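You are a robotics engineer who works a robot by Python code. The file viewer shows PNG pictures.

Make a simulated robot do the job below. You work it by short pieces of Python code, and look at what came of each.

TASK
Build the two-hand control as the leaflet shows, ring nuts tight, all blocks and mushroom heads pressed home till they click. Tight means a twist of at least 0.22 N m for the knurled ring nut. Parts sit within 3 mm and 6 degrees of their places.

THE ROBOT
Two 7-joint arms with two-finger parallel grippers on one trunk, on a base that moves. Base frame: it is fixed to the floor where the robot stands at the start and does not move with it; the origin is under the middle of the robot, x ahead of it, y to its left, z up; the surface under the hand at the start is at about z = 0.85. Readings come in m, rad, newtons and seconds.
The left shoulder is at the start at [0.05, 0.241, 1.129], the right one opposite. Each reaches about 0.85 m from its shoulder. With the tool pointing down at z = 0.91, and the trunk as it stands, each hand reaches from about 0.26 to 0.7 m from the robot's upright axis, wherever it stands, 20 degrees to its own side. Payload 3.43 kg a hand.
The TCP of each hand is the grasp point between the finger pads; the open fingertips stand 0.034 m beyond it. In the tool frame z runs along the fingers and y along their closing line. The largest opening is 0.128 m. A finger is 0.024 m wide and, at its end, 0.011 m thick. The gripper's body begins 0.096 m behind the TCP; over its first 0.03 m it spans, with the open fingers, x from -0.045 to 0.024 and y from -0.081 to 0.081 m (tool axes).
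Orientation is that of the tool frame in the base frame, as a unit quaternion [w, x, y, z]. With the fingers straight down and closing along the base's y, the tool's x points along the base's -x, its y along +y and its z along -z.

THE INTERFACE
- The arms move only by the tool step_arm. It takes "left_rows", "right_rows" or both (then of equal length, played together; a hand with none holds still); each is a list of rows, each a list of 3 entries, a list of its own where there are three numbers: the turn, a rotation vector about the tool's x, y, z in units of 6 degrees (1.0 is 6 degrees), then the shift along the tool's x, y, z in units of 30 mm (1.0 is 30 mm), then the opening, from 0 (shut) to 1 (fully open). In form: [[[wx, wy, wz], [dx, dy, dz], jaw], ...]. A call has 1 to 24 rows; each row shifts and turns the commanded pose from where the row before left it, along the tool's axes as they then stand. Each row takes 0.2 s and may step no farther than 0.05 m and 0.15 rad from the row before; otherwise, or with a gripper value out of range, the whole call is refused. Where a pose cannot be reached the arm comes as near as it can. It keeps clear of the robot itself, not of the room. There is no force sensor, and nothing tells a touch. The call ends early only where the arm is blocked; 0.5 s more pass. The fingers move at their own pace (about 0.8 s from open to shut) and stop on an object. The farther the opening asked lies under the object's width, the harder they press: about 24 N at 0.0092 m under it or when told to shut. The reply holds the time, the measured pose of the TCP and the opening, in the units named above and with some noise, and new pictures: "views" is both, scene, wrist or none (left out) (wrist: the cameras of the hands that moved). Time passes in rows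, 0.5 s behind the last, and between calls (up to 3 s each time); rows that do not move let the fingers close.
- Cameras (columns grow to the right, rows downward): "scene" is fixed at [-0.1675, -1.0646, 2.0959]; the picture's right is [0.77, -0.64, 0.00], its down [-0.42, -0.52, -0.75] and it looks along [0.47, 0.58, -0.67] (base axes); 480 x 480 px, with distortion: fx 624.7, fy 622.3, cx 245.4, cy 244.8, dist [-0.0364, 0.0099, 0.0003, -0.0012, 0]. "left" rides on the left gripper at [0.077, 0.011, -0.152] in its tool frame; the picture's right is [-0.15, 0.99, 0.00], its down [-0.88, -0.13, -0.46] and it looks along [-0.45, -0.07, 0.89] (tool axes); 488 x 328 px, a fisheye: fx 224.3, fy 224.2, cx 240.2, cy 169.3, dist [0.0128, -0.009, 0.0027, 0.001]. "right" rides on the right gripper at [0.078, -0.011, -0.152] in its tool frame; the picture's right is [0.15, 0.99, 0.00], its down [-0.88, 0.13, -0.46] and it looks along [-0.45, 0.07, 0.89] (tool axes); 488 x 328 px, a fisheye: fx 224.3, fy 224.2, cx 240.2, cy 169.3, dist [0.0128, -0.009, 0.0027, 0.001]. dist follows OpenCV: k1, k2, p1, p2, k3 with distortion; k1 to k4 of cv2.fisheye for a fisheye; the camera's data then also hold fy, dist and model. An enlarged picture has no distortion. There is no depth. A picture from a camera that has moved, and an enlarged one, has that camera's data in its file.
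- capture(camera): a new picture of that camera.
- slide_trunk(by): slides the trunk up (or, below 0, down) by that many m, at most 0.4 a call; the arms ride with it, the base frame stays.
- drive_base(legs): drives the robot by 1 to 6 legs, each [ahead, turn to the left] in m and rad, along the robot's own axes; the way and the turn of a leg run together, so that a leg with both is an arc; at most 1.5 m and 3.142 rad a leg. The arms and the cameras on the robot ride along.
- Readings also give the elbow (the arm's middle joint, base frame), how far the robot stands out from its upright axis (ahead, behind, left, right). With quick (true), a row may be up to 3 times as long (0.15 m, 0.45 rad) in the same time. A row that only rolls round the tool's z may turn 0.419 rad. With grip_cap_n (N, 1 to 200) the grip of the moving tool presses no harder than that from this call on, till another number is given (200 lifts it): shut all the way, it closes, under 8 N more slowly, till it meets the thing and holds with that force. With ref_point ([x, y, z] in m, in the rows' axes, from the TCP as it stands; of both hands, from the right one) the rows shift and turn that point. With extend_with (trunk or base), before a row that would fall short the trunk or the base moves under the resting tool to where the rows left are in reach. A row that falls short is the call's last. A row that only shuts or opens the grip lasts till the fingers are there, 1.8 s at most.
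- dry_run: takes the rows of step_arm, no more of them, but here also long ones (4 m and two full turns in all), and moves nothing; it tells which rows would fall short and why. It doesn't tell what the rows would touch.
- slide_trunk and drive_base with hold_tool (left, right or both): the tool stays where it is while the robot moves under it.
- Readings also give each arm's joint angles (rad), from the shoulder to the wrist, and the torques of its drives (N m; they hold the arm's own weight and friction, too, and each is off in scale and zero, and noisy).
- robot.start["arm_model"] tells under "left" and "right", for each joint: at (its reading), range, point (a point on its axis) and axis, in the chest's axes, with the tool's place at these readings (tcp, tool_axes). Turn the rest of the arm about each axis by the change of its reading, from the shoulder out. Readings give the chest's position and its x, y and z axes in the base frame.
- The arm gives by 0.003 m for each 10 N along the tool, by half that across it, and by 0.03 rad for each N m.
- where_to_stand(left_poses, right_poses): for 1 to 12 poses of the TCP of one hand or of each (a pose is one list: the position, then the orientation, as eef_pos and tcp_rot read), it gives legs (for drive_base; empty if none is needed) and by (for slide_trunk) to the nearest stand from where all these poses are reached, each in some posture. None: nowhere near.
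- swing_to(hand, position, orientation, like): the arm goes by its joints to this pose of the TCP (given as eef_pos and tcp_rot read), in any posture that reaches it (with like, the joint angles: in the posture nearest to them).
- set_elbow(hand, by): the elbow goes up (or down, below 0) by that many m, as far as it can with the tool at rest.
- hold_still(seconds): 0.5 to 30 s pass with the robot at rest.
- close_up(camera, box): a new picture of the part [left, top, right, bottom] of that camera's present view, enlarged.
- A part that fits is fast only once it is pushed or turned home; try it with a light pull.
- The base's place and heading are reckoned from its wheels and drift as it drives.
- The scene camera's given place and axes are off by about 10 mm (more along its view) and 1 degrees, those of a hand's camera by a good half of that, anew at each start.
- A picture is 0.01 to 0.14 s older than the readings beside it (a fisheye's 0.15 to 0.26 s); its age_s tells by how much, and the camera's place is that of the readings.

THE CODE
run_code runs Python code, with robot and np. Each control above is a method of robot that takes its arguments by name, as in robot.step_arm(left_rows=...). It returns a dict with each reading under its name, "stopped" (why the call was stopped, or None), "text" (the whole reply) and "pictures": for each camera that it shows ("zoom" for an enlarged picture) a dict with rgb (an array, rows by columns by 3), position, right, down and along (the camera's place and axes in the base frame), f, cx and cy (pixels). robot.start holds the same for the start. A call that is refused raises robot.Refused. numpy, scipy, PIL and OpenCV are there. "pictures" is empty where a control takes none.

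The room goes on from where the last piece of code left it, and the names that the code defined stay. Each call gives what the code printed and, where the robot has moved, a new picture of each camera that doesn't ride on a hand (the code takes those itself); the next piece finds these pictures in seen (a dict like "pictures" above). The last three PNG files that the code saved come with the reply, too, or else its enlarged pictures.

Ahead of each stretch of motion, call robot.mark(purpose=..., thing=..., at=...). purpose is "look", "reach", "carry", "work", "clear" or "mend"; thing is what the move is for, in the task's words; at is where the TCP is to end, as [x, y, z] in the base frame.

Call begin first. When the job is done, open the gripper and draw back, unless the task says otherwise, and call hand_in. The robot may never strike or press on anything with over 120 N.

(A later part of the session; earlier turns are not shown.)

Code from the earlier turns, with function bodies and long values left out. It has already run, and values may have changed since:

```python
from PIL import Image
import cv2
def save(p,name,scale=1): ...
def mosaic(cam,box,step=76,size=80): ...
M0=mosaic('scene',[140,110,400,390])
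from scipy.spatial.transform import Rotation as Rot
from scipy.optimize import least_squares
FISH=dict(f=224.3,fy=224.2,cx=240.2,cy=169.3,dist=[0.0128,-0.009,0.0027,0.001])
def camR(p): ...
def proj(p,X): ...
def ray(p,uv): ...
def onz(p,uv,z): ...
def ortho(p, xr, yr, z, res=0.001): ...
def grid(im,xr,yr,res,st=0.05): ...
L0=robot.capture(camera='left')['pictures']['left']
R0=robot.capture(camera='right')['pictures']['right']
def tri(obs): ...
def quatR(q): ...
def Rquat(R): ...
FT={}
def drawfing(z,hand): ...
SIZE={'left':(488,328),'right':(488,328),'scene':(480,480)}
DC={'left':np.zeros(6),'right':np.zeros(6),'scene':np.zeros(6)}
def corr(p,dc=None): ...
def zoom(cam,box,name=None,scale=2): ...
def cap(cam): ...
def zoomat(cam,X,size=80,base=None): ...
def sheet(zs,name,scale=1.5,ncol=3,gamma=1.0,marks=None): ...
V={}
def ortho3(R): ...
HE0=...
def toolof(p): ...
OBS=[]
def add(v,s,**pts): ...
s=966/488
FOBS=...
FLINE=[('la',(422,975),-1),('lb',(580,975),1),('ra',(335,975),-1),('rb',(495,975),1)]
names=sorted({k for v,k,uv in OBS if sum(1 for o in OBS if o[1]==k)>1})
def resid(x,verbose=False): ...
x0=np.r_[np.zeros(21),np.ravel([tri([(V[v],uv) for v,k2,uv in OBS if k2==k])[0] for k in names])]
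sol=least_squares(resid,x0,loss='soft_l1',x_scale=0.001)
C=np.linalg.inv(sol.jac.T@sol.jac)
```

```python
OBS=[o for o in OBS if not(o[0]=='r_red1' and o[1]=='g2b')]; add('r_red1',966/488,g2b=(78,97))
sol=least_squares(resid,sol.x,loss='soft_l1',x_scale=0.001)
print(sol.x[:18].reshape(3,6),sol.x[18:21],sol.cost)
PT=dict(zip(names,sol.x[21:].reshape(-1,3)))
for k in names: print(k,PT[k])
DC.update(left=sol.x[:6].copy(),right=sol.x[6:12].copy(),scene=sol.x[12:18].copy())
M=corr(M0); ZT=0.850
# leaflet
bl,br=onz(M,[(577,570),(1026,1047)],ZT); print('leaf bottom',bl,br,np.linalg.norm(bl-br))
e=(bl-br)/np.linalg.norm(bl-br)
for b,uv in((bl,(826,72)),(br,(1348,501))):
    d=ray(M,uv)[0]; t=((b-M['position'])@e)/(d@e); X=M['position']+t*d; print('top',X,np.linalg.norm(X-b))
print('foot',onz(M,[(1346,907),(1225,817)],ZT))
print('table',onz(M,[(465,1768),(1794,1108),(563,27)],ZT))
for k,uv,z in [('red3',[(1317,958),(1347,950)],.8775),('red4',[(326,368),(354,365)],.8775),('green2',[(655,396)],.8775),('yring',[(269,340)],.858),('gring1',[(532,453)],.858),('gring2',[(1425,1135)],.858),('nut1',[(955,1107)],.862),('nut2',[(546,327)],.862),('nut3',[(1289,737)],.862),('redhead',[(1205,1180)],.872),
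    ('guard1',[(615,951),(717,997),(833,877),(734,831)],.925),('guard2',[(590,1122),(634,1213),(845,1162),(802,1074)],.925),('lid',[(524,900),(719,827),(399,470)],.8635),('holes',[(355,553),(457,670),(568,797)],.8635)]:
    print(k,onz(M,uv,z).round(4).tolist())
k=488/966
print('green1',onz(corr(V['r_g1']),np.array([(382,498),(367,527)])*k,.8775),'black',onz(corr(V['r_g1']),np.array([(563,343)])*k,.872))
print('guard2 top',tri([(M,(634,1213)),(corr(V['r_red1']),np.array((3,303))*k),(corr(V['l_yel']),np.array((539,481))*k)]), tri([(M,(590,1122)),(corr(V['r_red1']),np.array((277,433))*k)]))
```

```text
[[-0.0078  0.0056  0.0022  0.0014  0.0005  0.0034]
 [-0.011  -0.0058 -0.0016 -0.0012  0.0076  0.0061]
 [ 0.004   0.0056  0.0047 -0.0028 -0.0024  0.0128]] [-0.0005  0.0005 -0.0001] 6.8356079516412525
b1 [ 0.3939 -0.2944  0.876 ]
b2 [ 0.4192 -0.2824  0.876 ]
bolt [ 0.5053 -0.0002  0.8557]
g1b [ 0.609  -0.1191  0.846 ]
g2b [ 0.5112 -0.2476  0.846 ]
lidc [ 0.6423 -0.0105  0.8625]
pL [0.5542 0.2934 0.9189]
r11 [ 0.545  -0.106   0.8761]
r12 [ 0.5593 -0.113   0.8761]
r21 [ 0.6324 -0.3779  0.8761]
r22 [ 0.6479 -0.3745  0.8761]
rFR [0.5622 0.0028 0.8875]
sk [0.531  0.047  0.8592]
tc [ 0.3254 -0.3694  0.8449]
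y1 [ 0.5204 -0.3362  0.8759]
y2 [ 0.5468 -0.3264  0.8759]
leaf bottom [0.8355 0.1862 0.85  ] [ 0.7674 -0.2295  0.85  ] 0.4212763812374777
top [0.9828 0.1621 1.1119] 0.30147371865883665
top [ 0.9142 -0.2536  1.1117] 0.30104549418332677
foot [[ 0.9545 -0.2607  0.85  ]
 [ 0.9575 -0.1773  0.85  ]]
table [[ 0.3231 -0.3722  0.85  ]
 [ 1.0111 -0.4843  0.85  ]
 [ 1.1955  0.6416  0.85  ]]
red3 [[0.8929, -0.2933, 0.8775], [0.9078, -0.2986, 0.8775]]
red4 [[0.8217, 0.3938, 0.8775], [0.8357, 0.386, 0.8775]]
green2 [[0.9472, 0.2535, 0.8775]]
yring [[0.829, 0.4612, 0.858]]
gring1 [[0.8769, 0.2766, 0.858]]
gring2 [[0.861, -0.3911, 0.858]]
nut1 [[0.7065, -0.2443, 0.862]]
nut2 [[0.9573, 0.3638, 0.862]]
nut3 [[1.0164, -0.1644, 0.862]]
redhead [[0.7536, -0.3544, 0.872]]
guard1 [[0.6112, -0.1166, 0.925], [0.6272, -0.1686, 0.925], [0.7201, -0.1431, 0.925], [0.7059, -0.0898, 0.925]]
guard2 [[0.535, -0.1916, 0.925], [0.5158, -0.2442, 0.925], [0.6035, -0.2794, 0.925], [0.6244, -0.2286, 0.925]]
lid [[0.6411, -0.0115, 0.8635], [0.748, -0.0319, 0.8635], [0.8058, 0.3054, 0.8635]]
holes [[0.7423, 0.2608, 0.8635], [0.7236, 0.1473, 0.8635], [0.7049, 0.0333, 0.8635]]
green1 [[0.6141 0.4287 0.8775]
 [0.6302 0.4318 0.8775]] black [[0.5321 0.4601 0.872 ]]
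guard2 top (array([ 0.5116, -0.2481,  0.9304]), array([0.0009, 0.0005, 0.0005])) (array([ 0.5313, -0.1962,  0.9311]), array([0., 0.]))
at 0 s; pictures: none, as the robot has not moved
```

```python
from scipy.ndimage import map_coordinates, gaussian_filter
def Rz(a): return np.array([[np.cos(a),-np.sin(a),0],[np.sin(a),np.cos(a),0],[0,0,1.]])
def seg(a,b,n=6,m=0.15):
    a=np.array(a,float);b=np.array(b,float); t=np.linspace(m,1-m,n)[:,None]; d=(b-a)/np.linalg.norm(b-a)
    return np.hstack([a+(b-a)*t,np.tile(d,(n,1))])
def rect(cx,cy,hx,hy,z,n=(4,4)):
    c=[(cx-hx,cy-hy,z),(cx+hx,cy-hy,z),(cx+hx,cy+hy,z),(cx-hx,cy+hy,z)]
    return np.vstack([seg(c[i],c[(i+1)%4],n[i%2]) for i in range(4)])
def circ(cx,cy,r,z,n=24):
    a=np.arange(n)*2*np.pi/n
    return np.c_[cx+r*np.cos(a),cy+r*np.sin(a),np.full(n,z),-np.sin(a),np.cos(a),np.zeros(n)]
def xf(S,t,R): return np.hstack([S[:,:3]@R.T+t,S[:,3:]@R.T])
def hitbox(o,P,c,R,h,eps=0.0007):
    o2=(o-c)@R; d=(P-o)@R; L=np.linalg.norm(d,axis=1); d=np.where(abs(d)<1e-12,1e-12,d)
    t1=(-np.array(h)-o2)/d; t2=(np.array(h)-o2)/d; tn=np.minimum(t1,t2).max(1); tf=np.maximum(t1,t2).min(1)
    return (tn<tf)&(tf>0)&(tn<1-eps/L)&((tf-tn)*L>eps)
def hitcyl(o,P,c,R,r,z0,z1,eps=0.0007):
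    o2=(o-c)@R; d=(P-o)@R; L=np.linalg.norm(d,axis=1)
    a=d[:,0]**2+d[:,1]**2+1e-15; b=d[:,:2]@o2[:2]; cc=o2[:2]@o2[:2]-r*r; D=b*b-a*cc; s=np.sqrt(np.maximum(D,0))
    ta=(z0-o2[2])/d[:,2]; tb=(z1-o2[2])/d[:,2]
    tn=np.maximum((-b-s)/a,np.minimum(ta,tb)); tf=np.minimum((-b+s)/a,np.maximum(ta,tb))
    return (D>0)&(tn<tf)&(tn<1-eps/L)&((tf-tn)*L>eps)
def occluded(o,P,occ):
    m=np.zeros(len(P),bool)
    for k in occ: m|=(hitbox if k[0]=='b' else hitcyl)(o,P,*k[1:])
    return m
def handocc(t,R,w):
    o=[]
    for s in(-1,1):
        o.append(('b',t+R@np.array([0,s*(w/2+.006),-.03]),R,(.0128,.0068,.0648)))
        o.append(('b',t+R@np.array([0,s*(w/2+.012),-.055]),R,(.0135,.011,.045)))
    o.append(('b',t+R@np.array([-.01,0,-.125]),R,(.035,.085,.030)))
    return o
def prep(v):
    if 'g' not in v:
        im=(v['rgb']/255.)**0.7*255; v['g']=[gaussian_filter(im[...,c],0.8).astype(np.float32) for c in range(3)]
    return v['g']
def search(v,uv,n,rng,thr=2.5):
    s=np.arange(-rng,rng+.01,0.25); tg=np.c_[-n[:,1],n[:,0]]; G=0
    for ch in prep(v):
        pr=0
        for k in(-1.5,0,1.5):
            q=uv[:,None,:]+s[None,:,None]*n[:,None,:]+k*tg[:,None,:]
            pr=pr+map_coordinates(ch,[q[...,1],q[...,0]],order=1,mode='nearest')/3
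        g=np.zeros_like(pr); g[:,2:-2]=pr[:,4:]-pr[:,:-4]; G=G+g*g
    G=np.sqrt(G/3); pk=np.zeros_like(G,bool); pk[:,3:-3]=(G[:,3:-3]>=G[:,2:-4])&(G[:,3:-3]>G[:,4:-2])
    sc=np.where(pk,np.minimum(G,25)**0.7*np.exp(-.5*(s/(rng*.6))**2),0); i=sc.argmax(1); ar=np.arange(len(i)); ok=(G[ar,i]>thr)&pk[ar,i]
    i=np.clip(i,1,len(s)-2); a,b,c=G[ar,i-1],G[ar,i],G[ar,i+1]; off=np.clip(.5*(a-c)/np.where(a-2*b+c==0,-1,a-2*b+c),-1,1)
    return s[i]+off*.25,ok
def efit(fun,x0,sig,rngs=(10,6,4,3,2.5),show=None,scale=1.5,ncol=2,quiet=False,extra=None):
    # fun(x) -> list of (view, corrected camera, samples[N,6], occluders)
    x0=np.array(x0,float); x=x0.copy(); sig=np.array(sig,float); fr=sig>0
    for rng in rngs:
        D=[]
        for v,c,S,occ in fun(x):
            uv=proj(c,S[:,:3]); t=proj(c,S[:,:3]+1e-4*S[:,3:])-uv; t/=np.linalg.norm(t,axis=1)[:,None]+1e-12; n=np.c_[-t[:,1],t[:,0]]
            H,W=v['rgb'].shape[:2]; vis=(uv[:,0]>5)&(uv[:,0]<W-6)&(uv[:,1]>5)&(uv[:,1]<H-6)&~occluded(c['position'],S[:,:3],occ)
            idx=np.where(vis)[0]
            if len(idx):
                o,ok=search(v,uv[idx],n[idx],rng); idx=idx[ok]; D.append((idx,uv[idx]+o[ok,None]*n[idx],n[idx]))
            else: D.append((idx,np.zeros((0,2)),np.zeros((0,2))))
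        def res(y,data=False):
            xx=x0.copy(); xx[fr]+=y*sig[fr]
            r=[((proj(c,S[i,:3])-q)*n).sum(1) if len(i) else np.zeros(0) for (v,c,S,occ),(i,q,n) in zip(fun(xx),D)]
            if data: return r
            r=np.concatenate(r); fs=max(0.5,rng/5); r=np.sign(r)*fs*np.sqrt(np.log1p((r/fs)**2))
            return np.r_[r,y,extra(xx) if extra else []]
        so=least_squares(res,(x-x0)[fr]/sig[fr],max_nfev=15); x=x0.copy(); x[fr]+=so.x*sig[fr]
    r=res(so.x,True); sd=np.zeros(len(x)); sd[fr]=np.sqrt(np.diag(np.linalg.inv(so.jac.T@so.jac)))*sig[fr]
    if not quiet: print('fit n',[len(a) for a in r],'med',[round(float(np.median(abs(a))),2) if len(a) else None for a in r],'in',[round(float((abs(a)<1).mean()),2) if len(a) else None for a in r])
    if show:
        ims=[]
        for (v,c,S,occ),(i,q,n),rr in zip(fun(x),D,r):
            im=cv2.resize(v['rgb'],None,fx=scale,fy=scale,interpolation=cv2.INTER_CUBIC); im=np.clip((im/255.)**.8*255,0,255).astype(np.uint8)
            uv=proj(c,S[:,:3]); vis=~occluded(c['position'],S[:,:3],occ); good=np.zeros(len(S),bool); good[i[abs(rr)<1]]=True
            for p,g,vv in zip(uv,good,vis):
                if vv and abs(p).max()<3000: cv2.circle(im,tuple(int(round(((a+.5)*scale-.5)*8)) for a in p),10,(255,0,255) if g else (0,255,255),-1,cv2.LINE_AA,3)
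            ims.append(im)
        h=max(i.shape[0] for i in ims); w=max(i.shape[1] for i in ims); ncol=min(ncol,len(ims))
        ims=[np.pad(i,((0,h-i.shape[0]),(0,w-i.shape[1]),(0,0))) for i in ims]
        while len(ims)%ncol: ims.append(ims[0]*0)
        Image.fromarray(np.vstack([np.hstack(ims[i:i+ncol]) for i in range(0,len(ims),ncol)])).save(show)
    efit.sd=sd; efit.r=r
    return x
k=488/966
c1=corr(V['l_h1']); c2=corr(V['l_h2'])
pts=dict(rim=onz(c1,np.array([(331,525),(278,72),(349,512)])*k,.8875),pR=onz(c1,np.array([(554,402)])*k,.9189),pM=onz(c2,np.array([(359,512)])*k,.9189),pL=PT['pL'][None],
  red=onz(c1,np.array([(405,174),(512,176),(517,308),(418,308),(422,184),(498,184)])*k,.8592),green=onz(c1,np.array([(660,177),(764,179),(764,311),(664,310)])*k,.8592),blue=onz(c1,np.array([(789,153),(920,155),(915,337),(789,335)])*k,.8592),
  red2=onz(c2,np.array([(153,281),(259,283),(253,419),(152,418)])*k,.8592))
d=pts['pL'][0]-pts['pR'][0]; yaw=np.arctan2(d[1],d[0])-np.pi/2; H0=pts['pM'][0]*[1,1,0]; print(H0,np.degrees(yaw))
for kk,p in pts.items(): print(kk,((p-H0)@Rz(yaw))[:,:2].round(4).tolist())
```

```text
[0.5356 0.1793 0.    ] -9.202796228156455
rim [[0.0545, -0.1699], [-0.0553, -0.1701], [0.051, -0.1657]]
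pR [[0.0001, -0.1154]]
pM [[0.0, 0.0]]
pL [[0.0001, 0.1156]]
red [[-0.0169, -0.1532], [-0.0166, -0.1305], [0.0166, -0.1313], [0.0169, -0.153], [-0.0145, -0.1498], [-0.0146, -0.1336]]
green [[-0.0167, -0.0989], [-0.0165, -0.0767], [0.0169, -0.077], [0.0168, -0.099]]
blue [[-0.0229, -0.0714], [-0.0227, -0.0435], [0.0233, -0.0436], [0.0231, -0.0715]]
red2 [[-0.0171, -0.0384], [-0.0169, -0.016], [0.0171, -0.0157], [0.0171, -0.0378]]
at 0 s; pictures: none, as the robot has not moved
```

```python
HN=['ha','hb','wall','zr','zs','zf','pv','so','sb','sx','sy','bx','by','fw','pr','pz','tr','tz']
HD=dict(ha=.055,hb=.170,wall=.004,zr=.042,zs=.0135,zf=.0075,pv=.1153,so=.027,sb=.0575,sx=.017,sy=.011,bx=.023,by=.014,fw=.0025,pr=.0098,pz=.066,tr=.005,tz=.073)
def sockets(D): 
    # from right (-v) to left
    return [(-D['pv']-D['so'],'red',0),(-D['pv']+D['so'],'green',0),(-D['sb'],'blue',1),(-D['so'],'red',0),(D['so'],'red',0),(D['sb'],'yellow',1),(D['pv']-D['so'],'red',0),(D['pv']+D['so'],'green',0)]
FILLED=set()
def housing(t,R,D,inner=True):
    S=[rect(0,0,D['ha'],D['hb'],D['zr'],(8,24)),rect(0,0,D['ha']-D['wall'],D['hb']-D['wall'],D['zr'],(8,24))]; occ=[]
    for i,(v,c,big) in enumerate(sockets(D)):
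        hx,hy=(D['bx'],D['by']) if big else (D['sx'],D['sy'])
        S.append(rect(0,v,hx,hy,D['zs'],(4,3)))
        if i not in FILLED: S.append(rect(0,v,hx-D['fw'],hy-D['fw'],D['zs'],(4,3)))
        else: occ.append(('b',t+R@[0,v,D['zf']+.015],R,(hx-D['fw'],hy-D['fw'],.0155)))
    for v in(-D['pv'],0,D['pv']):
        S+= [circ(0,v,D['pr'],D['pz'],16),circ(0,v,D['tr'],D['tz'],12)]
        occ+=[('c',t+R@[0,v,0],R,D['pr'],0,D['pz']),('c',t+R@[0,v,0],R,D['tr'],0,D['tz'])]
    w=D['wall']/2
    for s in(-1,1):
        occ+=[('b',t+R@[s*(D['ha']-w),0,D['zr']/2],R,(w,D['hb'],D['zr']/2)),('b',t+R@[0,s*(D['hb']-w),D['zr']/2],R,(D['ha'],w,D['zr']/2))]
    return xf(np.vstack(S),t,R),occ
def hocc(v): 
    if v['cam']=='scene': return []
    t,R=toolof(v); return handocc(t,R,v.get('w',0.128))
V['l_h3']=zoomat('left',[0.56,0.28,0.88],85)
vs=[V[k] for k in('l_h1','l_h2','l_h3','rb','r_g1')]
def f(x):
    S,occ=housing(np.array([x[0],x[1],x[2]]),Rz(x[3]),dict(zip(HN,x[4:])))
    return [(v,corr(v),S,occ+hocc(v)) for v in vs]
x=efit(f,[H0[0],H0[1],0.8455,yaw]+[HD[k] for k in HN],[.002,.002,0,.01]+[.001]*len(HN),rngs=(4,3,2.5,2),show='a.png',scale=1.25,ncol=3)
print(x[:4],{k:round(a,5) for k,a in zip(HN,x[4:])})
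```

```text
fit n [168, 254, 195, 33, 36] med [0.2, 0.17, 0.17, 0.24, 0.16] in [0.99, 0.99, 0.99, 0.94, 1.0]
[ 0.5356  0.1794  0.8455 -0.1627] {'ha': np.float64(0.05518), 'hb': np.float64(0.17058), 'wall': np.float64(0.00383), 'zr': np.float64(0.04173), 'zs': np.float64(0.01396), 'zf': np.float64(0.0075), 'pv': np.float64(0.11555), 'so': np.float64(0.02714), 'sb': np.float64(0.05773), 'sx': np.float64(0.01709), 'sy': np.float64(0.01108), 'bx': np.float64(0.02312), 'by': np.float64(0.01408), 'fw': np.float64(0.00255), 'pr': np.float64(0.00982), 'pz': np.float64(0.06671), 'tr': np.float64(0.00505), 'tz': np.float64(0.07403)}
at 0 s; pictures: a.png
```

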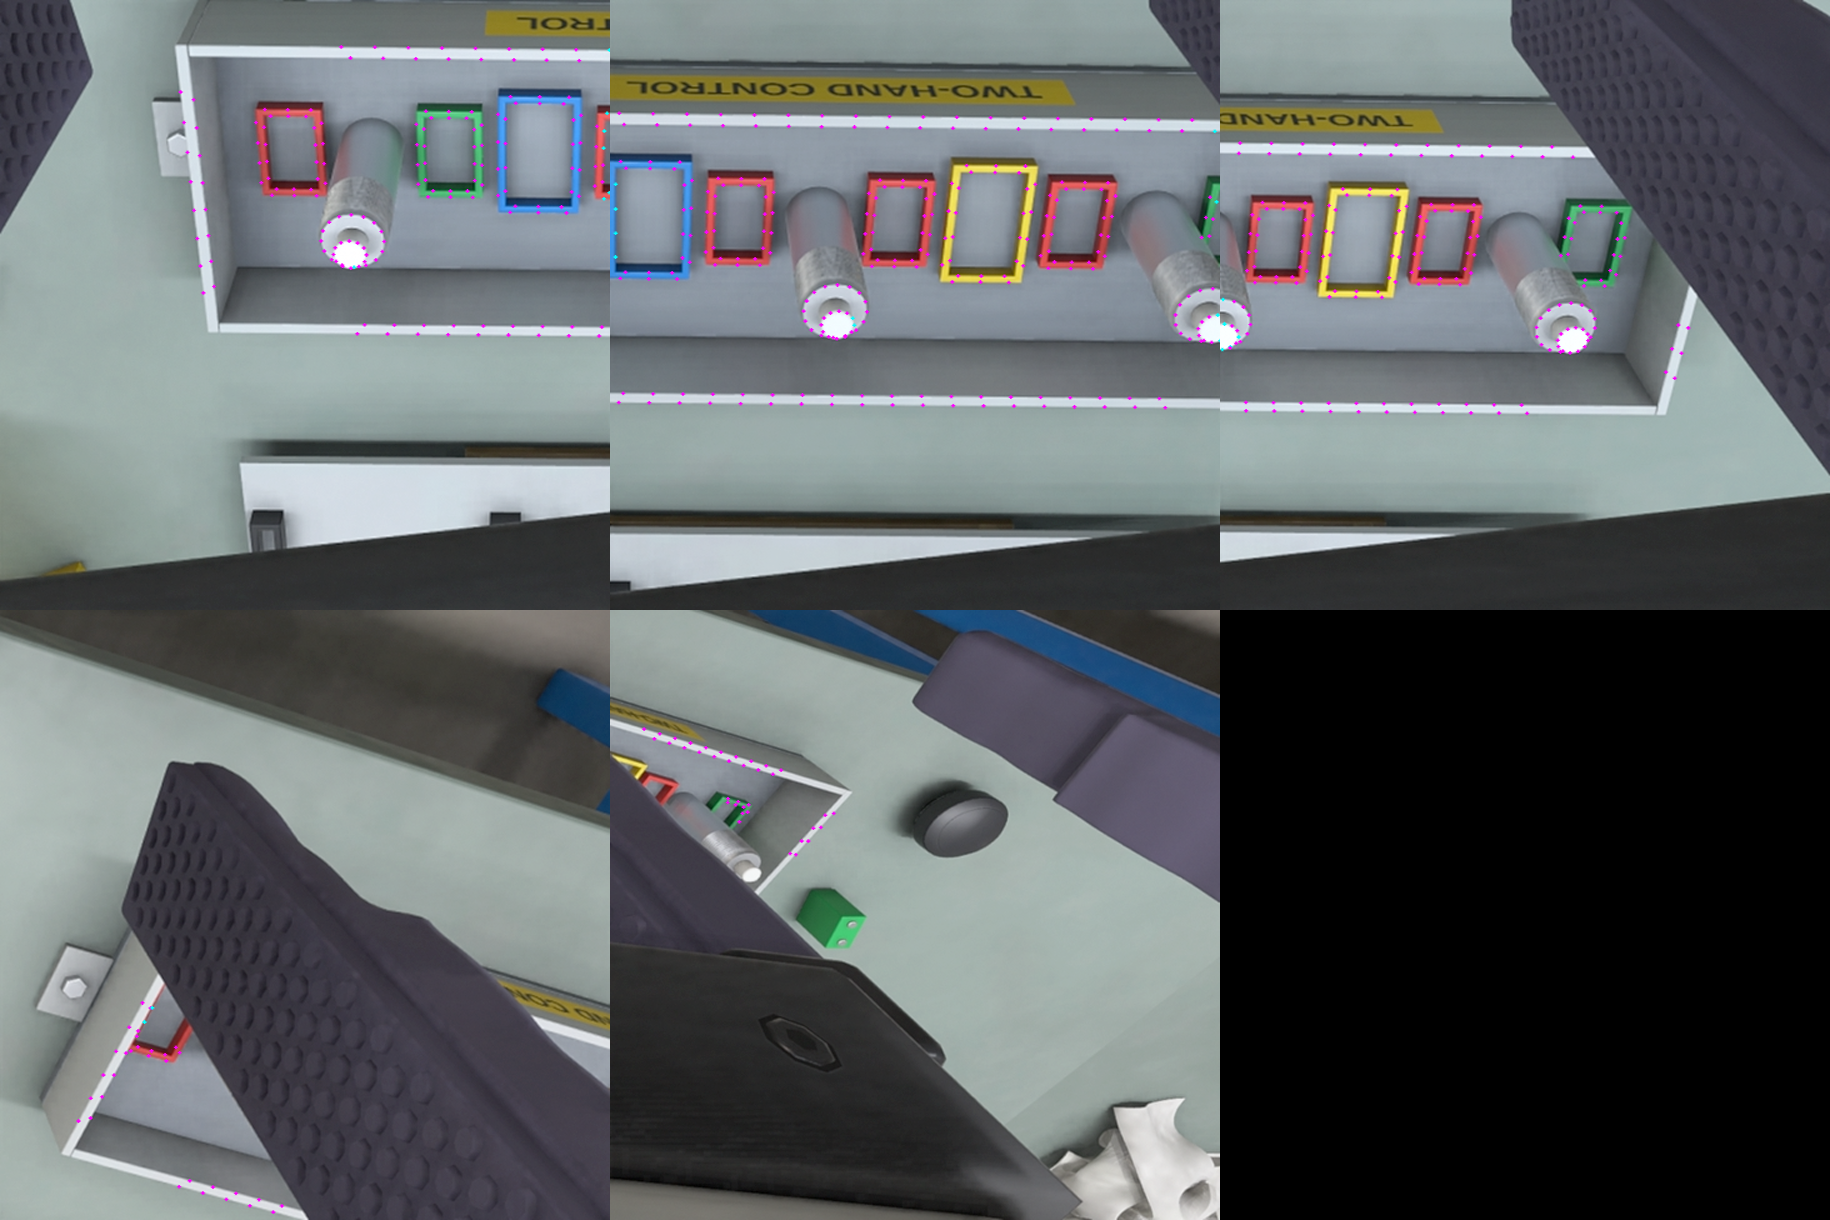

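```python
HD.update({k:float(a) for k,a in zip(HN,x[4:])}); HP=x[:4].copy()
def boxedges(hx,hy,z0,z1,n=(6,4,5),cx=0,cy=0):
    S=[rect(cx,cy,hx,hy,z1,n[:2]),rect(cx,cy,hx,hy,z0,n[:2])]
    for a in(-1,1):
        for b in(-1,1): S.append(seg((cx+a*hx,cy+b*hy,z0),(cx+a*hx,cy+b*hy,z1),n[2]))
    return np.vstack(S)
def block(t,R,d):
    hx,hy,h,sp,sr,sh=d
    S=np.vstack([boxedges(hx,hy,0,h),circ(sp,0,sr,h+sh,8),circ(-sp,0,sr,h+sh,8)])
    return xf(S,t,R),[('b',t+R@[0,0,h/2],R,(hx,hy,h/2))]
BD={1:[.020,.011,.029,.014,.0025,.0007],0:[.014,.008,.029,.008,.0025,.0007]}
PARTS={}
def scr(a,b): a=np.array(a);b=np.array(b); return [(a[0]+b[0])/2,(a[1]+b[1])/2,np.arctan2(b[1]-a[1],b[0]-a[0])]
for nm,a,b,big,vv in [('blue','b1','b2',1,['ra','l_blue','M0']),('yellow','y1','y2',1,['r_red2','l_yel','M0']),('red1','r11','r12',0,['r_red1','M0']),('red2','r21','r22',0,['r_red2','M0'])]:
    def f(x):
        S,occ=block(np.array([x[0],x[1],x[3]]),Rz(x[2]),x[4:]); return [(V[v],corr(V[v]),S,occ) for v in vv]
    x=efit(f,scr(PT[a],PT[b])+[.846]+BD[big],[.001,.001,.05,.002,.001,.001,.002,.001,.0005,.0005],rngs=(5,3,2.5,2)); print(nm,x); PARTS[nm]=x[:3].copy()
```

```text
fit n [57, 59, 60] med [0.17, 0.19, 0.15] in [0.98, 0.97, 1.0]
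blue [ 0.4066 -0.2883  0.4428  0.8483  0.02    0.0109  0.027   0.0141  0.0025  0.001 ]
fit n [53, 59, 57] med [0.26, 0.23, 0.16] in [0.81, 0.98, 0.95]
yellow [ 0.5337 -0.3314  0.3586  0.847   0.02    0.0111  0.028   0.0141  0.0025  0.0011]
fit n [60, 51] med [0.21, 0.22] in [1.0, 0.98]
red1 [ 0.5522 -0.1094 -0.4499  0.8482  0.014   0.0079  0.0269  0.0081  0.0026  0.001 ]
fit n [58, 59] med [0.23, 0.14] in [0.98, 0.95]
red2 [ 0.6402 -0.3762  0.2264  0.8482  0.014   0.0079  0.027   0.008   0.0027  0.0011]
at 0 s; pictures: none, as the robot has not moved
```

```python
ZT=0.848
BD={1:[.020,.011,.027,.014,.0025,.001],0:[.014,.008,.027,.008,.0025,.001]}
def ring(t,R,ro,ri,h,n=28):
    S=np.vstack([circ(0,0,ro,h,n),circ(0,0,ri,h,n*3//4),circ(0,0,ro,0,n)])
    return xf(S,t,R),[('c',t,R,ro,0,h)]
I3=np.eye(3)
for nm,p,d in [('yring',[0.829,0.4612],(.026,.011,.006)),('gring1',[0.8769,0.2766],(.026,.011,.006)),('gring2',[0.861,-0.3911],(.026,.011,.006)),('nut1',[0.7065,-0.2443],(.016,.0105,.011)),('nut2',[0.9573,0.3638],(.016,.0105,.011)),('nut3',[1.0164,-0.1644],(.016,.0105,.011))]:
    p=onz(M,proj(M,p+[.858 if d[0]>.02 else .862]),ZT+d[2])[0]
    def f(x):
        S,occ=ring(np.array([x[0],x[1],ZT]),I3,*x[2:]); return [(M0,M,S,occ)]
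    x=efit(f,[p[0],p[1],*d],[.002]*5,rngs=(6,4,3,2)); print(nm,x); PARTS[nm]=x[:2].copy()
for nm,p in [('red3',[[0.8929,-0.2933],[0.9078,-0.2986]]),('red4',[[0.8217,0.3938],[0.8357,0.386]])]:
    p=onz(M,proj(M,np.c_[p,[.8775]*2]),ZT+.028)
    def f(x):
        S,occ=block(np.array([x[0],x[1],ZT]),Rz(x[2]),BD[0]); return [(M0,M,S,occ)]
    x=efit(f,scr(*p),[.002,.002,.1],rngs=(4,3,2)); print(nm,x); PARTS[nm]=x.copy()
v=V['r_g1']; p=onz(corr(v),np.array([(382,498),(367,527)])*488/966,ZT+.028)
def f(x):
    S,occ=block(np.array([x[0],x[1],ZT]),Rz(x[2]),BD[0]); return [(v,corr(v),S,occ)]
PARTS['green1']=efit(f,scr(*p),[.002,.002,.1],rngs=(4,3,2)); print(PARTS['green1'])
def crop(p,X,r=110):
    uv=proj(p,X)[0].astype(int); return cv2.resize(p['rgb'][uv[1]-r:uv[1]+r,uv[0]-r:uv[0]+r],(488,488),interpolation=cv2.INTER_CUBIC)
sheet([crop(M,[.7536,-.3544,.865],70),crop(M,[.7065,-.2443,.855],60),crop(M,[.95,.25,.865],60),crop(M,[.72,.15,.865],130),zoomat('right',[.46,-.1,.86],50),zoomat('right',[.53,.46,.86],30)],'a.png',1.2,3)
```

```text
fit n [62] med [0.14] in [1.0]
yring [0.8328 0.4667 0.027  0.0113 0.0066]
fit n [63] med [0.18] in [0.95]
gring1 [0.8804 0.2803 0.0269 0.0113 0.0068]
fit n [63] med [0.18] in [0.97]
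gring2 [ 0.864  -0.3892  0.0269  0.0115  0.0067]
fit n [63] med [0.23] in [1.0]
nut1 [ 0.7081 -0.2434  0.0168  0.0114  0.0107]
fit n [63] med [0.22] in [0.98]
nut2 [0.9602 0.3679 0.0169 0.0112 0.0106]
fit n [62] med [0.18] in [1.0]
nut3 [ 1.0199 -0.1628  0.017   0.0113  0.0106]
fit n [61] med [0.36] in [0.95]
red3 [ 0.9019 -0.2947 -0.3545]
fit n [58] med [0.22] in [0.98]
red4 [ 0.8307  0.3925 -0.5216]
fit n [56] med [0.21] in [1.0]
[0.6228 0.432  0.1555]
at 0 s; pictures: a.png
```

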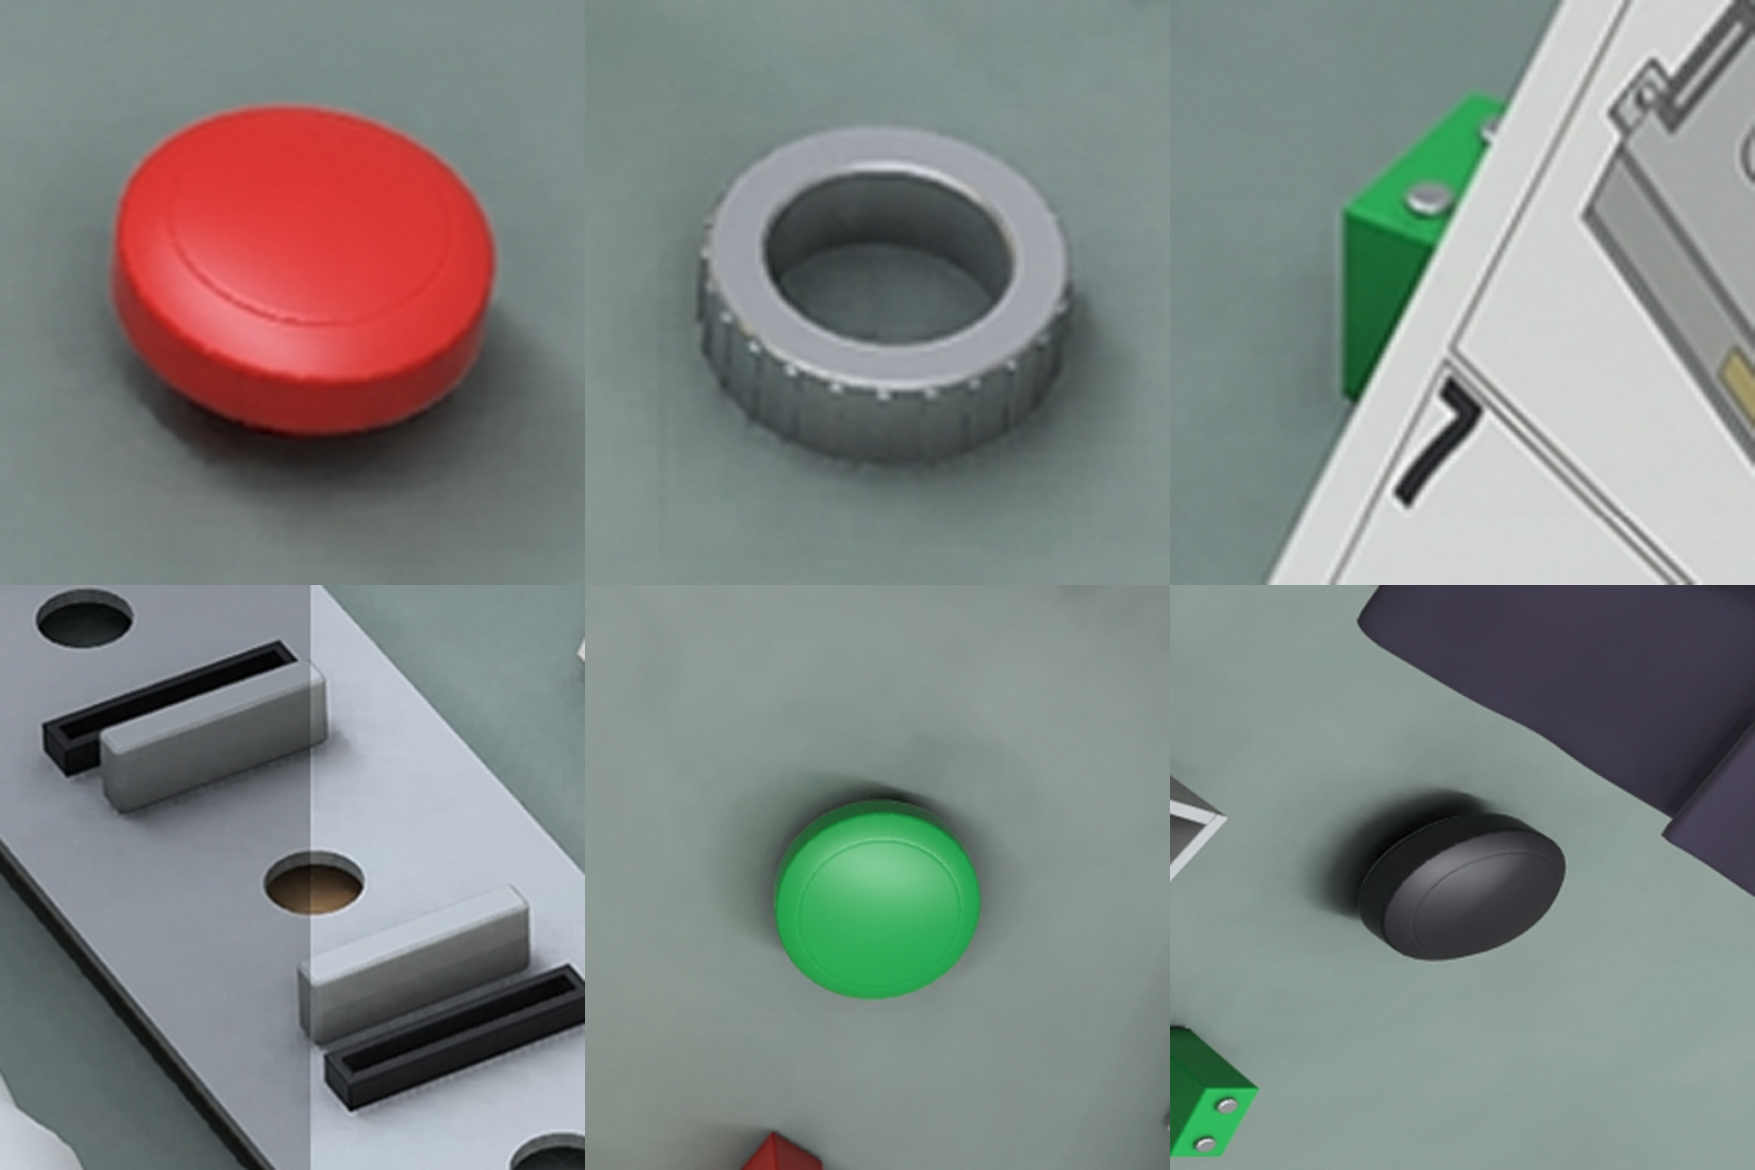

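```python
uv0=proj(M,[.95,.25,.865])[0].astype(int)-60
p=onz(M,uv0+np.array([(258,199),(325,131)])*120/585,ZT+.028); print(p,np.linalg.norm(p[1]-p[0]))
PARTS['green2']=np.array(scr(*p)); print(PARTS['green2'])
TH=HP[3]; HC=np.array([HP[0],HP[1],ZT])
def T(p): # base -> bench frame
    p=np.atleast_2d(p); q=np.c_[p[:,:2],np.full(len(p),ZT) if p.shape[1]<3 else p[:,2]]; return (q-HC)@Rz(TH)
for k,p in PARTS.items(): print(k,T(p[:2])[0,:2],np.degrees(p[2]-TH).round(1) if len(p)>2 else '')
print('wall',T(onz(M,[(1057,1520),(1103,1570)],0)))
print('table',T(onz(M,[(465,1768),(1794,1108),(563,27)],ZT)))
bl,br=onz(M,[(577,570),(1026,1047)],ZT); e=(bl-br)/np.linalg.norm(bl-br); LEAF=[]
for b,uv in((bl,(826,72)),(br,(1348,501))):
    d=ray(M,uv)[0]; t=((b-M['position'])@e)/(d@e); X=M['position']+t*d; LEAF+=[b,X]
print('leaf',T(np.array(LEAF)),'foot',T(onz(M,[(1346,907),(1225,817)],ZT)))
def drawbox(z,t,R,lo,hi,im,col,s):
    c=corr(z); P=np.array([[x,y,zz] for x in(lo[0],hi[0]) for y in(lo[1],hi[1]) for zz in(lo[2],hi[2])])@R.T+t; uv=((proj(c,P)+.5)*s-.5).round().astype(int)
    for i in range(8):
        for b in(1,2,4):
            if not i&b: cv2.line(im,tuple(map(int,uv[i])),tuple(map(int,uv[i|b])),col,1,cv2.LINE_AA)
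z=zoom('scene',[40,85,190,235]); im=cv2.resize(z['rgb'],None,fx=2.5,fy=2.5,interpolation=cv2.INTER_CUBIC); im=np.clip((im/255.)**.7*255,0,255).astype(np.uint8)
for p in(L0,R0):
    t,R=toolof(p); drawbox(z,t,R,(-.045,-.081,-.126),(.024,.081,-.096),im,(255,0,0),2.5); drawbox(z,t,R,(-.012,-.075,-.096),(.012,-.064,.034),im,(255,255,0),2.5)
    drawbox(z,t,R,(.065,-.025,-.19),(.11,.025,-.145),im,(0,255,0),2.5)
Image.fromarray(im).save('a.png')
```

```text
[[0.9487 0.2553 0.876 ]
 [0.9634 0.2607 0.876 ]] 0.015659349868370205
[0.956 0.258 0.352]
blue [-0.0515 -0.4824] 34.7
yellow [ 0.0809 -0.5044] 29.9
red1 [ 0.0631 -0.2824] -16.5
red2 [ 0.1932 -0.5314] 22.3
yring [0.2467 0.3316] 
gring1 [0.3239 0.1554] 
gring2 [ 0.4161 -0.5079] 
nut1 [ 0.2387 -0.3893] 
nut2 [0.3885 0.2548] 
nut3 [ 0.5334 -0.2592] 
red3 [ 0.4383 -0.4086] -11.0
red4 [0.2567 0.2581] -20.6
green1 [0.0451 0.2634] 18.2
green2 [0.4022 0.1456] 29.5
wall [[ 0.5845 -0.0955 -0.848 ]
 [ 0.5869 -0.1464 -0.848 ]]
table [[-0.1197 -0.5776 -0.    ]
 [ 0.5785 -0.5767 -0.    ]
 [ 0.578   0.566  -0.    ]]
leaf [[ 0.2961  0.0575 -0.    ]
 [ 0.4456  0.0576  0.2624]
 [ 0.2962 -0.3644 -0.    ]
 [ 0.4452 -0.3644  0.2621]] foot [[ 0.4862 -0.3649 -0.    ]
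 [ 0.4757 -0.282  -0.    ]]
at 0 s; pictures: a.png
```

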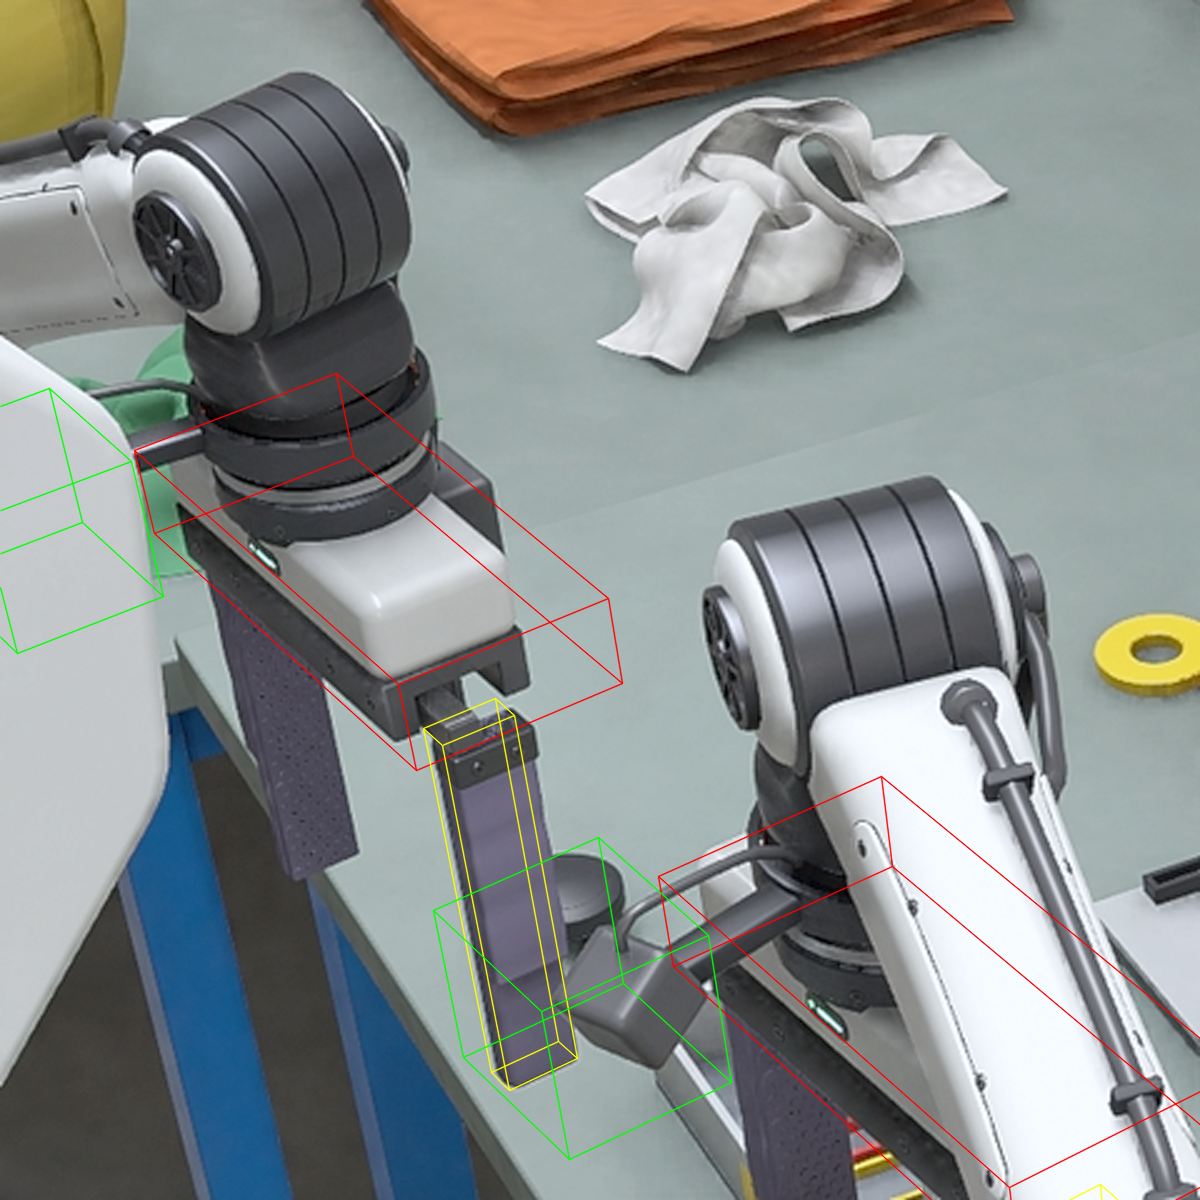

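```python
AM={h:{k:np.array(v) for k,v in robot.start['arm_model'][h].items()} for h in('left','right')}
for h in AM: AM[h]['axis']=AM[h]['axis']/np.linalg.norm(AM[h]['axis'],axis=1)[:,None]; AM[h]['Rt']=ortho3(AM[h]['tool_axes'].T)
def rv(w):
    th=np.linalg.norm(w)
    if th<1e-12: return np.eye(3)
    k=np.array(w)/th; K=np.array([[0,-k[2],k[1]],[k[2],0,-k[0]],[-k[1],k[0],0]]); return np.eye(3)+np.sin(th)*K+(1-np.cos(th))*K@K
def lg(R): return Rot.from_matrix(R).as_rotvec()
def fk(h,q):
    m=AM[h]; R=np.eye(3); t=np.zeros(3); P=[];A=[]
    for i in range(7):
        P.append(R@m['point'][i]+t); A.append(R@m['axis'][i])
        Ri=rv(m['axis'][i]*(q[i]-m['at'][i])); t=t+R@(m['point'][i]-Ri@m['point'][i]); R=R@Ri
    return R@m['tcp']+t,R@m['Rt'],np.array(P),np.array(A)
def jac(h,q):
    p,R,P,A=fk(h,q); return np.vstack([np.cross(A,p-P).T,A.T])
def ik(h,p,R,q0,it=40):
    q=np.array(q0,float); lo,hi=AM[h]['range'].T
    for i in range(it):
        p1,R1,P,A=fk(h,q); e=np.r_[p-p1,0.3*lg(R@R1.T)]
        if np.linalg.norm(e)<2e-5: break
        J=np.vstack([np.cross(A,p1-P).T,0.3*A.T]); W=np.ones(7)
        for k in range(3):
            dq=W*((J*W).T@np.linalg.solve((J*W)@(J*W).T+2e-4*np.eye(6),e)); bad=((q>=hi-1e-6)&(dq>0))|((q<=lo+1e-6)&(dq<0))
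            if not bad.any(): break
            W[bad]=0
        q=np.clip(q+dq*min(1,0.3/abs(dq).max()),lo,hi)
    return q,np.linalg.norm(e)
def Rtool(psi,tilt=0.):  # psi: where the hand camera looks; tilt>0: the fingers lean that way
    return Rz(psi)@rv([0,-tilt,0])@np.diag([-1.,1,-1])
def handspheres(p,R,w=0.05):
    L=[]
    for s in(-1,1):
        for z in(.026,0,-.03,-.06,-.09): L.append([0,s*(w/2+(.005 if z>-.01 else .009)),z,.013])
        for y in(.02,.045): 
            for z in(-.112,-.135): L.append([0,s*y,z,.028])
    L+=[[-.028,0,-.12,.026],[-.028,0,-.14,.026],[0,0,-.17,.038],[0,0,-.20,.038],[0,0,-.236,.05],[.088,0,-.165,.03],[.05,0,-.175,.015]]
    L=np.array(L); return np.c_[L[:,:3]@R.T+p,L[:,3]]
def armspheres(h,q,w=0.05):
    p,R,P,A=fk(h,q); L=[handspheres(p,R,w)]
    t=np.linspace(0,1,8)[:,None]
    L.append(np.c_[P[5]+(P[3]-P[5])*t,np.linspace(.04,.058,8)]); L.append(np.c_[P[3]+(P[1]-P[3])*t,np.full(8,.058)]); L.append([np.r_[P[3],.07]])
    return np.vstack(L)
def sdbox(P,c,R,h):
    q=abs((P-c)@R)-h; return np.linalg.norm(np.maximum(q,0),axis=1)+np.minimum(q.max(1),0)
LB=(np.array([.371,-.1535,.131]),rv([0,-np.arctan2(.262,.1493),0]),np.array([.151,.211,.003]))
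def clear(S):  # bench frame spheres
    P=S[:,:3]; r=S[:,3]
    return dict(leaf=(sdbox(P,*LB)-r).min(),strut=(sdbox(P,np.array([.44,-.1535,.09]),I3,np.array([.04,.13,.09]))-r).min(),wall=(.585-P[:,0]-r).min())
def tochest(p,R,st):
    u,v,hd,dz=st; Rb=Rz(hd); o=np.array([u,v,1.1291+dz-ZT]); return Rb.T@(p-o),Rb.T@R,o,Rb
from scipy.optimize import minimize
def nut3plan(u0,v0,hd,dz,psi,tilt,q0=None):
    R=Rtool(psi,tilt); tip=np.array([.5334,-.2592,.001]); p=tip-R@np.array([.008,0,.034])+[0,0,.004*np.sin(tilt)]
    pc,Rc,o,Rb=tochest(p,R,(u0,v0,hd,dz)); best=None
    for q0 in ([1.5,.3,-1.0,.8,1.5,-1,0],[1.3,.2,-1.57,.8,2.2,-1,0]):
        q,e=ik('right',pc,Rc,q0); S=armspheres('right',q); S[:,:3]=S[:,:3]@Rb.T+o; c=clear(S)
        if best is None or (e<1e-3 and min(c.values())>min(best[2].values())): best=(q,e,c)
    return best
out=[]
for v0 in(-.16,-.22,-.28):
  for hd in(45,60,75):
    for psi in(50,60,70,80):
      for tilt in(35,45,55):
        R=Rtool(np.radians(psi),np.radians(tilt)); W=np.array([.5334,-.2592,.005])-.27*R[:,2]
        for dz in(0,-.06):
          S=np.array([-.305,v0,1.1291+dz-ZT])+Rz(np.radians(hd))@[.05,-.241,0]; d=np.linalg.norm(W-S)
          if d<.603:
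            q,e,c=nut3plan(-.305,v0,np.radians(hd),dz,np.radians(psi),np.radians(tilt))
            if e<1e-3: out.append((min(c.values()),v0,hd,dz,psi,tilt,round(d,3),{k:round(float(a),3) for k,a in c.items()},q.round(2)))
out.sort(key=lambda a:-a[0])
for v0 in(-.16,-.22,-.28):
    for o in [o for o in out if o[1]==v0][:7]: print(o[1:])
```

```text
(-0.16, 45, 0, 70, 55, np.float64(0.595), {'leaf': 0.045, 'strut': -0.003, 'wall': 0.011}, array([ 1.16,  1.34, -1.55,  0.6 ,  2.86, -1.12, -1.61]))
(-0.16, 45, -0.06, 70, 55, np.float64(0.586), {'leaf': 0.045, 'strut': -0.003, 'wall': 0.011}, array([ 1.39,  1.42, -1.6 ,  0.71,  2.68, -1.14, -1.46]))
(-0.16, 75, -0.06, 70, 55, np.float64(0.597), {'leaf': 0.03, 'strut': -0.003, 'wall': 0.011}, array([ 1.88,  2.12, -1.62,  0.58,  2.26, -1.46, -1.51]))
(-0.16, 60, 0, 70, 55, np.float64(0.589), {'leaf': 0.045, 'strut': -0.003, 'wall': 0.011}, array([ 2.08,  1.81, -2.34,  0.69,  2.71, -1.18, -1.62]))
(-0.16, 60, -0.06, 70, 55, np.float64(0.58), {'leaf': 0.045, 'strut': -0.003, 'wall': 0.011}, array([ 1.5 ,  1.82, -1.8 ,  0.78,  2.79, -1.18, -1.54]))
(-0.16, 45, -0.06, 70, 35, np.float64(0.59), {'leaf': -0.004, 'strut': -0.003, 'wall': 0.008}, array([ 1.59,  1.28, -1.55,  0.65,  2.1 , -1.31, -1.14]))
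(-0.16, 60, -0.06, 70, 35, np.float64(0.577), {'leaf': -0.005, 'strut': -0.003, 'wall': 0.008}, array([ 1.73,  1.73, -1.63,  0.81,  2.04, -1.35, -1.15]))
(-0.22, 60, -0.06, 80, 55, np.float64(0.597), {'leaf': 0.054, 'strut': 0.007, 'wall': -0.001}, array([ 1.71,  1.62, -2.02,  0.58,  2.81, -1.34, -1.62]))
(-0.22, 45, -0.06, 70, 55, np.float64(0.571), {'leaf': 0.045, 'strut': -0.003, 'wall': 0.011}, array([ 1.36,  1.39, -1.52,  0.86,  2.58, -1.01, -1.33]))
(-0.22, 60, -0.06, 70, 55, np.float64(0.559), {'leaf': 0.045, 'strut': -0.003, 'wall': 0.011}, array([ 1.37,  1.81, -1.69,  0.97,  2.78, -1.01, -1.46]))
(-0.22, 60, 0, 70, 55, np.float64(0.569), {'leaf': 0.045, 'strut': -0.003, 'wall': 0.011}, array([ 1.94,  1.79, -2.25,  0.89,  2.74, -0.99, -1.54]))
(-0.22, 45, 0, 70, 55, np.float64(0.581), {'leaf': 0.045, 'strut': -0.003, 'wall': 0.011}, array([ 1.18,  1.33, -1.5 ,  0.77,  2.75, -0.96, -1.5 ]))
(-0.22, 75, 0, 70, 55, np.float64(0.58), {'leaf': 0.045, 'strut': -0.003, 'wall': 0.011}, array([ 2.04,  2.17, -1.86,  0.79,  2.27, -1.24, -1.47]))
(-0.22, 75, -0.06, 70, 55, np.float64(0.57), {'leaf': 0.045, 'strut': -0.003, 'wall': 0.011}, array([ 1.94,  2.18, -1.66,  0.88,  2.19, -1.3 , -1.33]))
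(-0.28, 75, -0.06, 80, 55, np.float64(0.587), {'leaf': 0.06, 'strut': 0.007, 'wall': -0.001}, array([ 1.95,  2.  , -1.77,  0.71,  2.31, -1.38, -1.46]))
(-0.28, 45, -0.06, 80, 55, np.float64(0.601), {'leaf': 0.065, 'strut': 0.007, 'wall': -0.001}, array([ 1.13,  1.07, -0.72,  0.51,  2.  , -1.34, -1.36]))
(-0.28, 75, 0, 80, 55, np.float64(0.596), {'leaf': 0.055, 'strut': 0.007, 'wall': -0.001}, array([ 2.11,  1.98, -2.07,  0.61,  2.43, -1.33, -1.61]))
(-0.28, 60, -0.06, 80, 55, np.float64(0.582), {'leaf': 0.065, 'strut': 0.007, 'wall': -0.001}, array([ 1.62,  1.61, -1.88,  0.76,  2.74, -1.18, -1.52]))
(-0.28, 45, -0.06, 70, 55, np.float64(0.563), {'leaf': 0.045, 'strut': -0.003, 'wall': 0.011}, array([ 0.9 ,  1.26, -0.75,  0.93,  2.13, -1.01, -1.09]))
(-0.28, 75, 0, 70, 55, np.float64(0.559), {'leaf': 0.045, 'strut': -0.003, 'wall': 0.011}, array([ 2.05,  2.17, -1.92,  0.98,  2.25, -1.08, -1.34]))
(-0.28, 60, -0.06, 70, 55, np.float64(0.544), {'leaf': 0.045, 'strut': -0.003, 'wall': 0.011}, array([ 1.22,  1.76, -1.54,  1.08,  2.76, -0.87, -1.37]))
at 0 s; pictures: none, as the robot has not moved
```

```python
def B(p): return np.array(p,float)@Rz(TH).T+HC    # bench -> base (start)
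LAST=dict(robot.start); LOG=[]
def pose(h): return toolof(cap(h))
def keep(r):
    global LAST
    LAST=r; LOG.append({k:v for k,v in r.items() if k not in('pictures','text')})
    if r['stopped']: print('STOPPED',r['stopped'])
    return r
CMD={h:[*pose(h),1.0] for h in('left','right')}
def plan(h,wps,sm=2.5,start=None):
    # wps: (p,R,jaw[,m per row]); None keeps the value
    p,R,j=start or CMD[h]; P=[np.r_[p,j]]; Q=[Rot.from_matrix(R).as_quat()]; dt=0.05
    for w in wps:
        p2=p if w[0] is None else np.array(w[0],float); R2=R if w[1] is None else w[1]; j2=j if w[2] is None else w[2]; v=w[3] if len(w)>3 else .044
        a=lg(R.T@R2); n=max(1,int(np.ceil(max(np.linalg.norm(p2-p)/v,np.linalg.norm(a)/.135)/dt)))
        for t in np.arange(1,n+1)/n:
            P.append(np.r_[p+(p2-p)*t,j+(j2-j)*t]); q=Rot.from_matrix(R@rv(a*t)).as_quat(); Q.append(q*np.sign(q@Q[-1]))
        p,R,j=p2,R2,j2
    X=np.hstack([P,Q]); k=max(1,int(sm/dt)); X=np.vstack([np.tile(X[0],(k-1,1)),X,np.tile(X[-1],(k-1,1))])
    X=np.array([np.convolve(c,np.ones(k)/k,'valid') for c in X.T]).T; n=int(np.ceil((len(X)-1)*dt))
    out=[]
    for s in np.arange(1,n+1)/n*(len(X)-1):
        x=np.array([np.interp(s,np.arange(len(X)),c) for c in X.T]); out.append([x[:3],Rot.from_quat(x[4:]).as_matrix(),float(np.clip(x[3],0,1))])
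    return out
def torows(start,poses):
    p,R,_=start; rows=[]
    for p2,R2,j in poses:
        rows.append([(lg(R.T@R2)/np.radians(6)).tolist(),(R.T@(p2-p)/.03).tolist(),j]); p,R=p2,R2
    return rows
def play(tr,**kw):
    n=max(len(t) for t in tr.values()); tr={h:t+[t[-1]]*(n-len(t)) for h,t in tr.items()}; k=int(np.ceil(n/24)); m=int(np.ceil(n/k))
    for i in range(0,n,m):
        r=keep(robot.step_arm(views='none',**{h+'_rows':torows(CMD[h],t[i:i+m]) for h,t in tr.items()},**kw))
        for h,t in tr.items(): CMD[h]=list(t[i:i+m][-1])
        if r['stopped'] or 'short' in r['text']: print(r['text']); raise RuntimeError('stopped')
    return r
def dry(tr):
    n=max(len(t) for t in tr.values()); st=int(np.ceil(n/24)); o={}
    for h,t in tr.items():
        t=t+[t[-1]]*(n-len(t)); o[h+'_rows']=torows(CMD[h],t[(n-1)%st::st])
    return robot.dry_run(**o)['text']
def state(h):
    p,R=pose(h); c=CMD[h]
    print(h,'p',p,'err mm',((p-c[0])*1e3).round(2),'rot mrad',(lg(R@c[1].T)*1e3).round(1),'w',LAST[h+'_grip_width'],'q',np.round(LAST[h+'_joint angles'],2),'tau',np.array(LAST[h+'_joint torques']))
def drive(legs):
    r=keep(robot.drive_base(legs=legs))
    for h in CMD: CMD[h][:2]=pose(h)
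    print(r['robot x, y, heading'],r['chest position']); return r
tgt=B([-.305,-.18,0]); ch=np.arctan2(tgt[1],tgt[0]); L=np.hypot(*tgt[:2])*ch/np.sin(ch); print(tgt,2*ch,L)
robot.mark(purpose='reach',thing='red block',at=[*PARTS['red3'][:2],0.893])
r=drive([[float(L),float(2*ch)]]); print(r['text'])
```

```text
[0.2055 0.0512 0.848 ] 0.48847530191653005 0.21388881876489269
STOPPED stopped in leg 1: the robot was blocked (the scanner: something stands in the base's way); the commanded pose is now the measured one
[0.196, 0.0467, 0.457] [0.1961, 0.0462, 1.1285]
time: 6.3
left_eef_pos: [0.4333, 0.3337, 1.1495]
left_tcp_rot: [0.0, -0.227, 0.974, 0.0]
left_grip_width: 0.1283
left_joint angles: [2.037, 0.649, -1.246, 1.855, 2.149, -2.004, 1.4]
left_joint torques: [10.31, -0.91, 4.79, -2.35, -0.01, -0.08, -0.05]
left_elbow: [0.2623, 0.5398, 1.2495]
right_eef_pos: [0.5688, 0.0346, 1.1844]
right_tcp_rot: [0.0, -0.226, 0.974, 0.001]
right_grip_width: 0.1281
right_joint angles: [2.22, 0.714, -1.367, 1.808, 2.257, -2.011, 1.309]
right_joint torques: [9.81, -1.72, 4.62, -2.79, 0.0, 0.01, 0.0]
right_elbow: [0.6059, -0.2302, 1.2787]
trunk travel left (down, up): [-0.3, 0.101]
robot x, y, heading: [0.196, 0.0467, 0.457]
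stands out: [0.385, 0.28, 0.48, 0.495]
chest position: [0.1961, 0.0462, 1.1285]
chest axes: [[0.8964, 0.4433, 0.0], [-0.4433, 0.8964, 0.0], [0.0, 0.0, 1.0]]
stopped in leg 1: the robot was blocked (the scanner: something stands in the base's way); the commanded pose is now the measured one
at 6 s; pictures: scene
```

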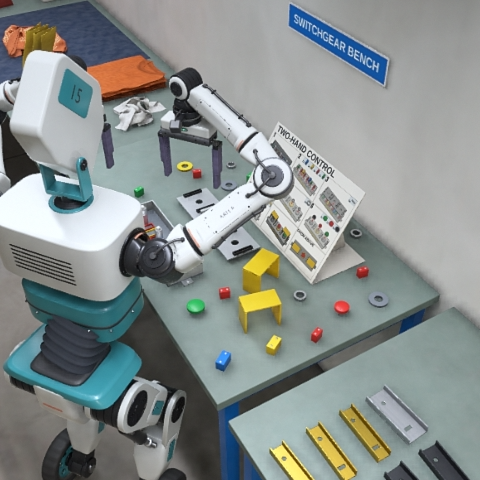

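```python
z=zoom('scene',[0,260,220,480],'a.png',2)
l=cap('left'); r_=cap('right')
Image.fromarray(np.hstack([cv2.resize(l['rgb'],None,fx=1.7,fy=1.7),cv2.resize(r_['rgb'],None,fx=1.7,fy=1.7)])).save('b.png')
print(T([0.196,0.0467]),np.degrees(.457-TH))
```

```text
[[-0.3136 -0.186   0.    ]] 35.506133496745605
at 6 s; pictures: a.png, b.png
```

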